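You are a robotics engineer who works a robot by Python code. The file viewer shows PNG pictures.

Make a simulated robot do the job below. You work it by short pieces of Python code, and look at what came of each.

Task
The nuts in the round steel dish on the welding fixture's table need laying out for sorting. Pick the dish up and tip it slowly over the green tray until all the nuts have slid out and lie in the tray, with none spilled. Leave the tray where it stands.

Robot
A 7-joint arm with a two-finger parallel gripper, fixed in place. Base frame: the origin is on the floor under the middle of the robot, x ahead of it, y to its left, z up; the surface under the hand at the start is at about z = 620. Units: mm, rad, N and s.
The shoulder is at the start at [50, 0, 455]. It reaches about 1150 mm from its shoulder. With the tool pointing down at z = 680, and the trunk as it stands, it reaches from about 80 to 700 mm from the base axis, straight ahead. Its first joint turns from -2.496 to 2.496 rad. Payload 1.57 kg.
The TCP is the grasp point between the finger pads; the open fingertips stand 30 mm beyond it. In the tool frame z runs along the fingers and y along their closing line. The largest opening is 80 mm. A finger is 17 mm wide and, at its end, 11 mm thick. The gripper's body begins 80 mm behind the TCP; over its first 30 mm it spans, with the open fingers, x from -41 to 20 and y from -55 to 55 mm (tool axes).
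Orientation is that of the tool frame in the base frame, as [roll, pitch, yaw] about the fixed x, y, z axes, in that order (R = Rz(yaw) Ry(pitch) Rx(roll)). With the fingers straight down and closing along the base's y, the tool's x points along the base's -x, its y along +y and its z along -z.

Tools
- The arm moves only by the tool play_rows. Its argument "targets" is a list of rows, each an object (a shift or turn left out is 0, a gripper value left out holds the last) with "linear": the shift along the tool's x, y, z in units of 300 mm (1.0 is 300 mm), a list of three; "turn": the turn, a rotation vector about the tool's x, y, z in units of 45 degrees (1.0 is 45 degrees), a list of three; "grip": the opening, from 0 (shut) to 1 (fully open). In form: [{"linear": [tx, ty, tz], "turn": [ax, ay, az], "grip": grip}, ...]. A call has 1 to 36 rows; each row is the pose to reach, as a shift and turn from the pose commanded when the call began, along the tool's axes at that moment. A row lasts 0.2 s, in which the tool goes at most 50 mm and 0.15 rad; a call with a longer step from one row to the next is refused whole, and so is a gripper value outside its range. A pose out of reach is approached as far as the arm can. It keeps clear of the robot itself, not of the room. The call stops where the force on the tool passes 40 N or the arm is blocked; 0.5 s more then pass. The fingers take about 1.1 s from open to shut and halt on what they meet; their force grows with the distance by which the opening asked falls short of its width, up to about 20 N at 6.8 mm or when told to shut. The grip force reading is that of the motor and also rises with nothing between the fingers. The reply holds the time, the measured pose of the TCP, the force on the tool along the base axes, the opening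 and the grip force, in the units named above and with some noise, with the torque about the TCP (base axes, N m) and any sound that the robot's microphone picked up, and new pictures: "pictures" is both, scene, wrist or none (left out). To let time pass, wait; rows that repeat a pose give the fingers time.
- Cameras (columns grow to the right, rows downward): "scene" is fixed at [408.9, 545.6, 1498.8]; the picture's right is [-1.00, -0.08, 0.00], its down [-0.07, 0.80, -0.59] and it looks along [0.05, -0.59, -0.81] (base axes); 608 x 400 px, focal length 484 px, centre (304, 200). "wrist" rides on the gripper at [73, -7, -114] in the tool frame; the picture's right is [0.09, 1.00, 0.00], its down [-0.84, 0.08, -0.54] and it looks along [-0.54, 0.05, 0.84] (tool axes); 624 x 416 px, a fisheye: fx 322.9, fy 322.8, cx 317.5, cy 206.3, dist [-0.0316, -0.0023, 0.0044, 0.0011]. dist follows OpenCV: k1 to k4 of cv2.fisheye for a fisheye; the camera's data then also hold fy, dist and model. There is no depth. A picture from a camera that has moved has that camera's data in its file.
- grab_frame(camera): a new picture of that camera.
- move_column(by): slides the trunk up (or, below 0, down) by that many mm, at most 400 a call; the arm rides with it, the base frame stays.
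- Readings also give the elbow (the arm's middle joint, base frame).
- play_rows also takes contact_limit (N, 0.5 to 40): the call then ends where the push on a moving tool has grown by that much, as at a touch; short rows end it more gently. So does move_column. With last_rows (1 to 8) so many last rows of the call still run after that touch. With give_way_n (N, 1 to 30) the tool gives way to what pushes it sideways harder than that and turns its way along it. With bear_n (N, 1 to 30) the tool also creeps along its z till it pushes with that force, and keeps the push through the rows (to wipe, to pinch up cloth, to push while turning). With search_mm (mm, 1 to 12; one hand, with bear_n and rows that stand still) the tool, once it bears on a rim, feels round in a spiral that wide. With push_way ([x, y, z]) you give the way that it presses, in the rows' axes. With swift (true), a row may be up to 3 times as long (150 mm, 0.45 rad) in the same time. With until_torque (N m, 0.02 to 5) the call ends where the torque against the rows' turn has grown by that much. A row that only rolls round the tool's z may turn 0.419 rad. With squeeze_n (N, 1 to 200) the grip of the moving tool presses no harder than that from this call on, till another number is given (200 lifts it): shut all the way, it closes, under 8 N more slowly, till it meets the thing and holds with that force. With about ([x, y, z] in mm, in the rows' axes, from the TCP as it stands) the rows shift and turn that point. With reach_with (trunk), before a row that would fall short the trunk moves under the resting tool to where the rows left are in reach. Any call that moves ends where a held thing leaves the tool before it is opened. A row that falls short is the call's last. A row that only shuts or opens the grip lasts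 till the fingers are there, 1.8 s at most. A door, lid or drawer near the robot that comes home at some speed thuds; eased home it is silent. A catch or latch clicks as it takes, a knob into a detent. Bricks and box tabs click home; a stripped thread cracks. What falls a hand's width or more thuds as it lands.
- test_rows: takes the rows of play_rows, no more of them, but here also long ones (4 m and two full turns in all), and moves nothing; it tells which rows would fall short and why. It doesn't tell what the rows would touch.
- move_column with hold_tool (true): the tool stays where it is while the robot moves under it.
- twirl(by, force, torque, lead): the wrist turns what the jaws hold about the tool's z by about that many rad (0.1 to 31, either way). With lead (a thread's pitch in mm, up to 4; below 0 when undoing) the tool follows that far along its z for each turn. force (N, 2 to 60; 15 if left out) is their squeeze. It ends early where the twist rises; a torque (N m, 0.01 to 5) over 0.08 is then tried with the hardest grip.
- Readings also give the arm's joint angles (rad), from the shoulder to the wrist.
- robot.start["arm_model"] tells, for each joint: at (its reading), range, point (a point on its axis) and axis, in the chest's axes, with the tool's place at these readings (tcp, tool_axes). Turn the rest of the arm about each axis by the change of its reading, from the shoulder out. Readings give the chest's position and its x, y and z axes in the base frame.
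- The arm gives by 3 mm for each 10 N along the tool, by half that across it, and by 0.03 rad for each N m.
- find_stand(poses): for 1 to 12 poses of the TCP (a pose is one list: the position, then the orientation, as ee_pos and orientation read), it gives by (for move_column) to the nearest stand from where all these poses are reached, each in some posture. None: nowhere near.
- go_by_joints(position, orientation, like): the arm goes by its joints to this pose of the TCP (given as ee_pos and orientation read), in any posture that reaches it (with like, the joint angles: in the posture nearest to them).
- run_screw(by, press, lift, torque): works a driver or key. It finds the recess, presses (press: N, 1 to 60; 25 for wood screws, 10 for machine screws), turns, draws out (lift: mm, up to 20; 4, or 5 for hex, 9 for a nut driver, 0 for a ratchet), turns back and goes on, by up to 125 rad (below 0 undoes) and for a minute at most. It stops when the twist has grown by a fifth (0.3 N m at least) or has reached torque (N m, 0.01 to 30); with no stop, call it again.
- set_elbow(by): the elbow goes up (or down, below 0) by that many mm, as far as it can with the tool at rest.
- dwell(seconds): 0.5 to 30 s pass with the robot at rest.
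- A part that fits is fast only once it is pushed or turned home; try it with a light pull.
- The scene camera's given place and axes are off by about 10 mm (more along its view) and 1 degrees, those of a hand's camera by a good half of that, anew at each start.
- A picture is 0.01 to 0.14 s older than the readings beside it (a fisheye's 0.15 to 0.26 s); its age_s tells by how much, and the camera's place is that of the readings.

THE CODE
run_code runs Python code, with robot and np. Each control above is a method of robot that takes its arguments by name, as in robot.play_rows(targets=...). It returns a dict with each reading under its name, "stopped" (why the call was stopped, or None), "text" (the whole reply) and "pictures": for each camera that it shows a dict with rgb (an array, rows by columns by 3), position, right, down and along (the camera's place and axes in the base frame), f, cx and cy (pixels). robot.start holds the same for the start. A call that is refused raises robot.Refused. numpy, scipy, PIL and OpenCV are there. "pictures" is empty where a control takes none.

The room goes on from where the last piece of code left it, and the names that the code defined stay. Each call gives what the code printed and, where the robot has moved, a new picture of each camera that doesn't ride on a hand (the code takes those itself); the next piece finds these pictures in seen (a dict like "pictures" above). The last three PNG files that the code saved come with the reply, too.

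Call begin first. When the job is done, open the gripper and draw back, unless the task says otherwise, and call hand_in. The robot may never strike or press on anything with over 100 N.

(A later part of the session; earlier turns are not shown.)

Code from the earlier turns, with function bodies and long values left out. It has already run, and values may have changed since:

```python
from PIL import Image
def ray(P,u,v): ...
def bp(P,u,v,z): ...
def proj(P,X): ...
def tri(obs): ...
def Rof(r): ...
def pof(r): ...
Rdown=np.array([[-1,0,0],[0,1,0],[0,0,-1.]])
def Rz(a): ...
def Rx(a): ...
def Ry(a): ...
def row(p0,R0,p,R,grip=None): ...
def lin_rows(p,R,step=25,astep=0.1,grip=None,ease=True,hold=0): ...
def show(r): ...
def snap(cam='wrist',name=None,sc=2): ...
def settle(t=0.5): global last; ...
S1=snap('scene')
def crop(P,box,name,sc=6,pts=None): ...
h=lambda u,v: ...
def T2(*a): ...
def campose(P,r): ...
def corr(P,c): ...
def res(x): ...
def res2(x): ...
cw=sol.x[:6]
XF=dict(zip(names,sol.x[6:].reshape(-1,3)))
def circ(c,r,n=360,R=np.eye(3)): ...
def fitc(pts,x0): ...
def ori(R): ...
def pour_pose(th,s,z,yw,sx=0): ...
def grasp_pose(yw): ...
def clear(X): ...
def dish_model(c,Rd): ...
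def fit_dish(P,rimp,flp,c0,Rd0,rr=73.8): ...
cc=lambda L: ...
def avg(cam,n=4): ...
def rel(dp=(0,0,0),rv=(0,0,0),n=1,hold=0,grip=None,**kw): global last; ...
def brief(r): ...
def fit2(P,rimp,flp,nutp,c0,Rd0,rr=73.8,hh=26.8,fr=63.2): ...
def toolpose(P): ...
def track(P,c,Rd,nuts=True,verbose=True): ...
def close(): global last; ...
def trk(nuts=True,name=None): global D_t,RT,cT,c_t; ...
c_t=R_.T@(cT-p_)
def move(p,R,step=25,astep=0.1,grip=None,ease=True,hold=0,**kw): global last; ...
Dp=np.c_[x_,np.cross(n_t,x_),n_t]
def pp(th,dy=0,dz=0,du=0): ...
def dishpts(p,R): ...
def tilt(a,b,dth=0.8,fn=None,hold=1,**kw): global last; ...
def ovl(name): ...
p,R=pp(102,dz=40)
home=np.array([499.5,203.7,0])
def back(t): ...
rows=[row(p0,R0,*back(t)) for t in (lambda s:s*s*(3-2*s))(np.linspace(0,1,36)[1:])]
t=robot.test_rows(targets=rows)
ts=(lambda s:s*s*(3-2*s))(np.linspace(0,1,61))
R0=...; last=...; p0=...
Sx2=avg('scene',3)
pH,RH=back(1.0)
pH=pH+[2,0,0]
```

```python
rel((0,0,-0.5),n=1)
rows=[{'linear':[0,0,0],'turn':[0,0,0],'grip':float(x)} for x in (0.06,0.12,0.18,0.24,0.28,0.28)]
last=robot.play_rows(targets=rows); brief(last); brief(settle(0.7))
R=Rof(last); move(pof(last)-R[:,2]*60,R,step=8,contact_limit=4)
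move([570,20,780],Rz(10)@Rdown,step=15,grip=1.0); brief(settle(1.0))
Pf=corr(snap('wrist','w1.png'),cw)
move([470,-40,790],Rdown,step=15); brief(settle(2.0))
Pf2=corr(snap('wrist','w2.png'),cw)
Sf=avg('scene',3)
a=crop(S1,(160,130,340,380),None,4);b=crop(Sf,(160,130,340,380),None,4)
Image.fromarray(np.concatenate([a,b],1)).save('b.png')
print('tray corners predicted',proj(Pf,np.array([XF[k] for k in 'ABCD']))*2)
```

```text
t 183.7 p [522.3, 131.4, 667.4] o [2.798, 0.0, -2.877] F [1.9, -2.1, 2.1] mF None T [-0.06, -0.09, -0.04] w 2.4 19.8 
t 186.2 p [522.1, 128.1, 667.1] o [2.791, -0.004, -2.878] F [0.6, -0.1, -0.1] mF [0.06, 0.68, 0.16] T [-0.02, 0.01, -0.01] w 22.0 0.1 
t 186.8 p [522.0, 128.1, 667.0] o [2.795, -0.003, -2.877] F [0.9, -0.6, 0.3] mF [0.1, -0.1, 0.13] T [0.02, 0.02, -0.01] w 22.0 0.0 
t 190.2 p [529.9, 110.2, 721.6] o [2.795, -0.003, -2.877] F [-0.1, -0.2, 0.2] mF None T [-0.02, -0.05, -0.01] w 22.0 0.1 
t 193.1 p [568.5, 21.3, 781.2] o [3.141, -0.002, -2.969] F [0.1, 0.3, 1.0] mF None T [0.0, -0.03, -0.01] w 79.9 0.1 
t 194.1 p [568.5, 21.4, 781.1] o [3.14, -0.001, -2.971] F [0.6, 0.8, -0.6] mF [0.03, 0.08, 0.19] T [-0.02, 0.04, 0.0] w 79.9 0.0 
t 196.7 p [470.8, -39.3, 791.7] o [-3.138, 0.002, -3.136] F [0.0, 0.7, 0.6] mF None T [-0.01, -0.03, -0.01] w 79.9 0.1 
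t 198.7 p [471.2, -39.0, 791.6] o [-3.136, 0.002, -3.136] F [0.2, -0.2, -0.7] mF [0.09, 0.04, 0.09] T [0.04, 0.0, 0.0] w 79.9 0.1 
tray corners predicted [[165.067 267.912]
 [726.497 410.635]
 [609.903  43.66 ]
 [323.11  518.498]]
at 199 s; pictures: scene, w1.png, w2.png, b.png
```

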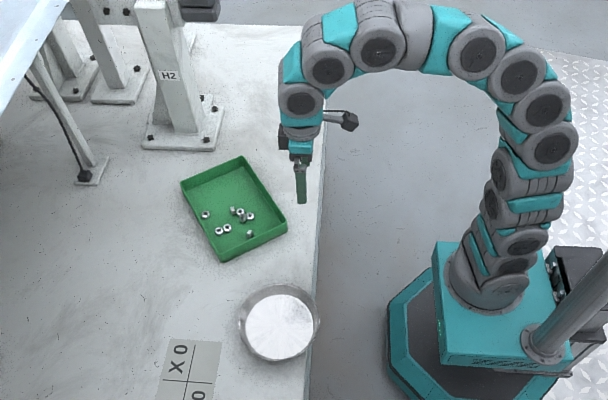

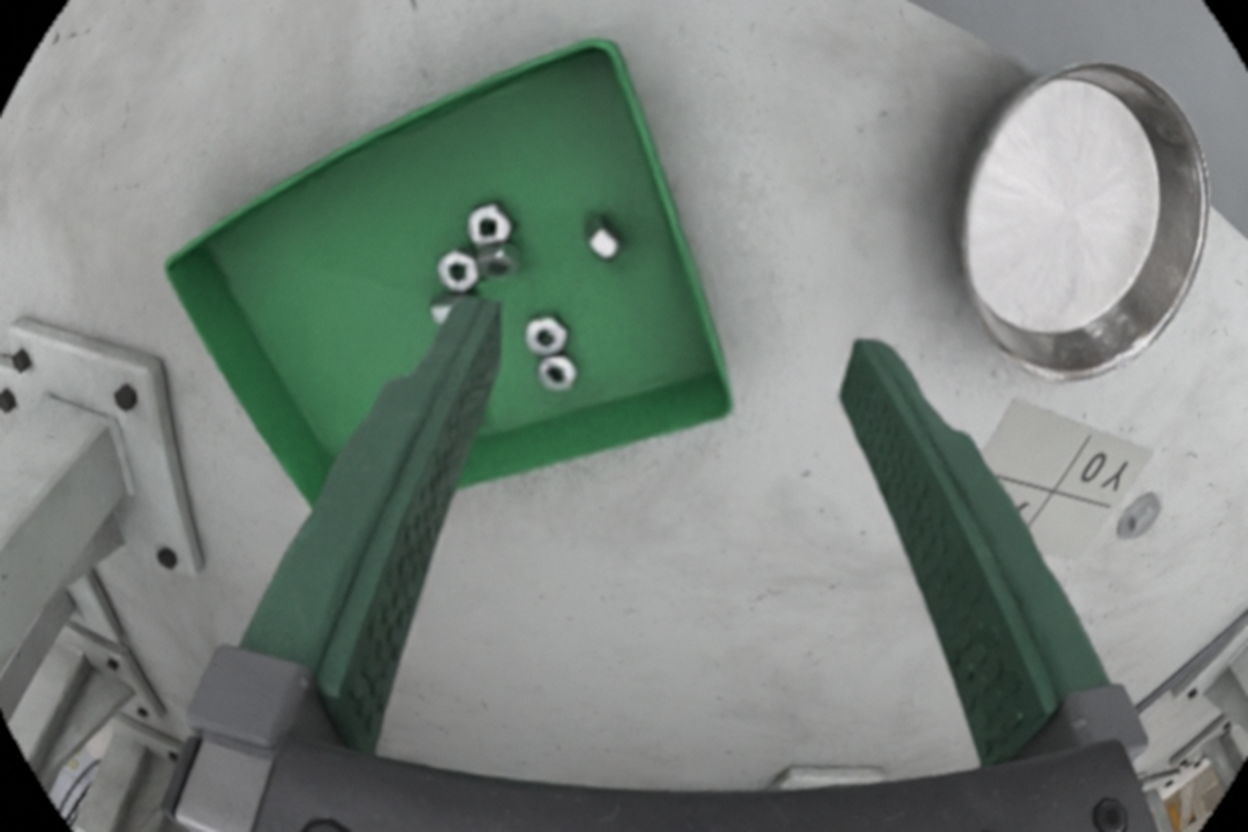

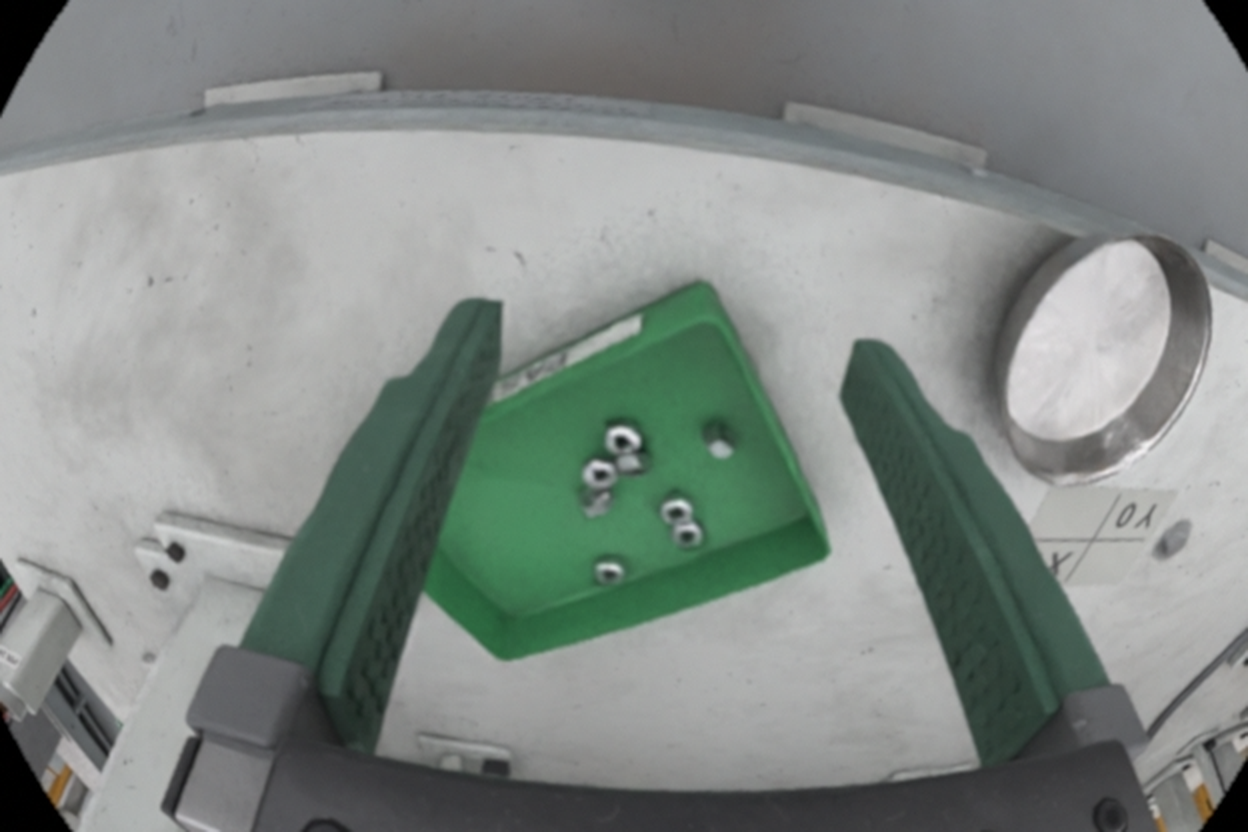

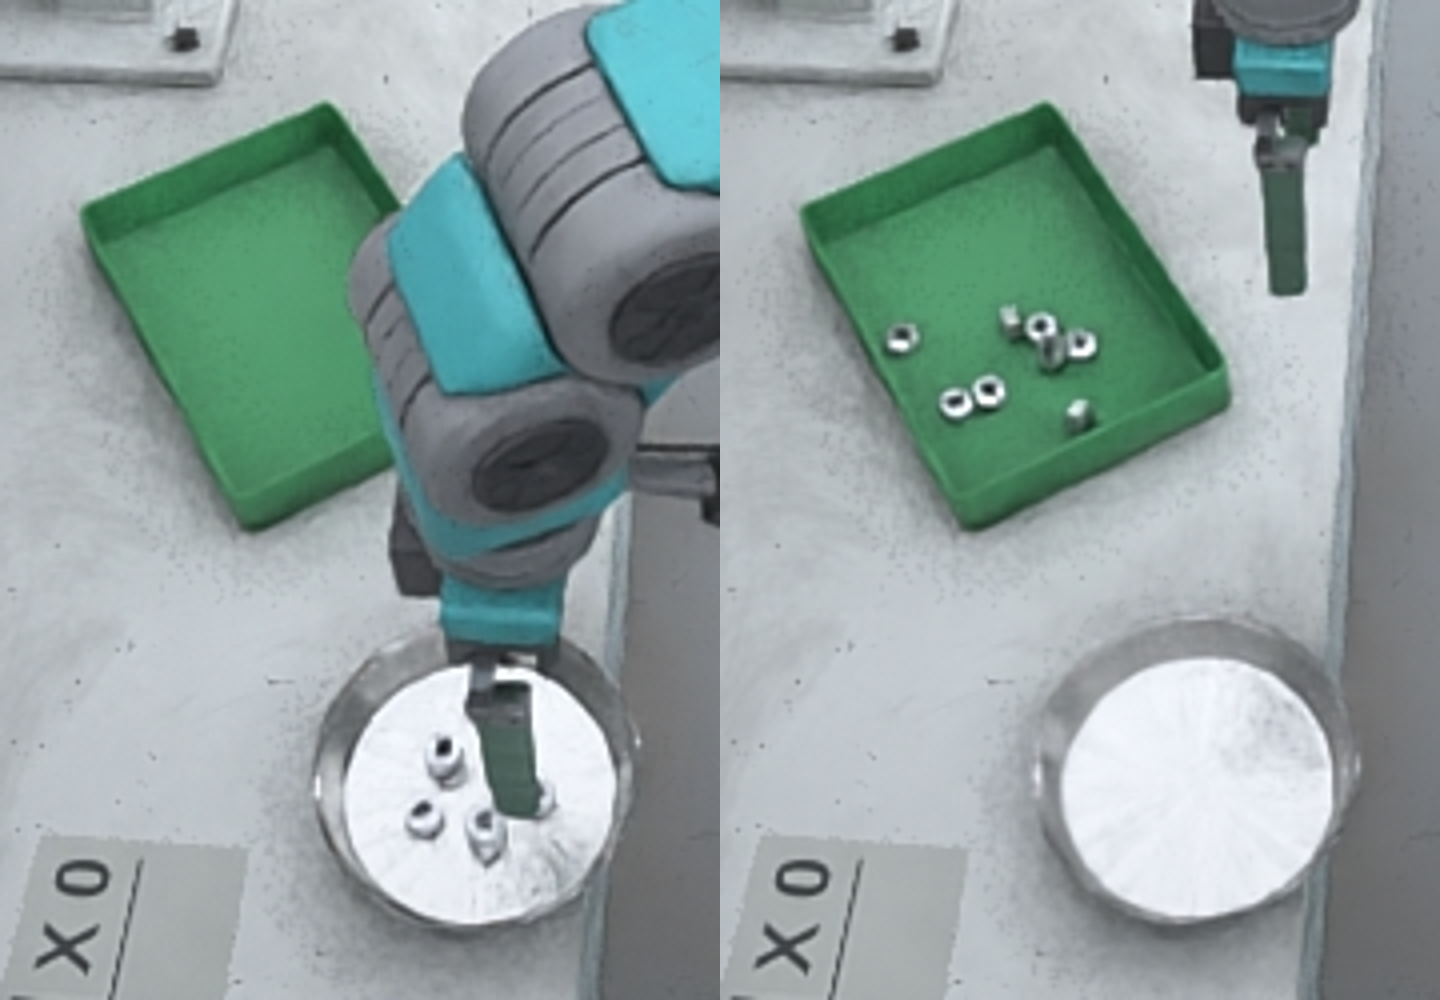

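Request:
hand_in()

```text
Handed in.
```

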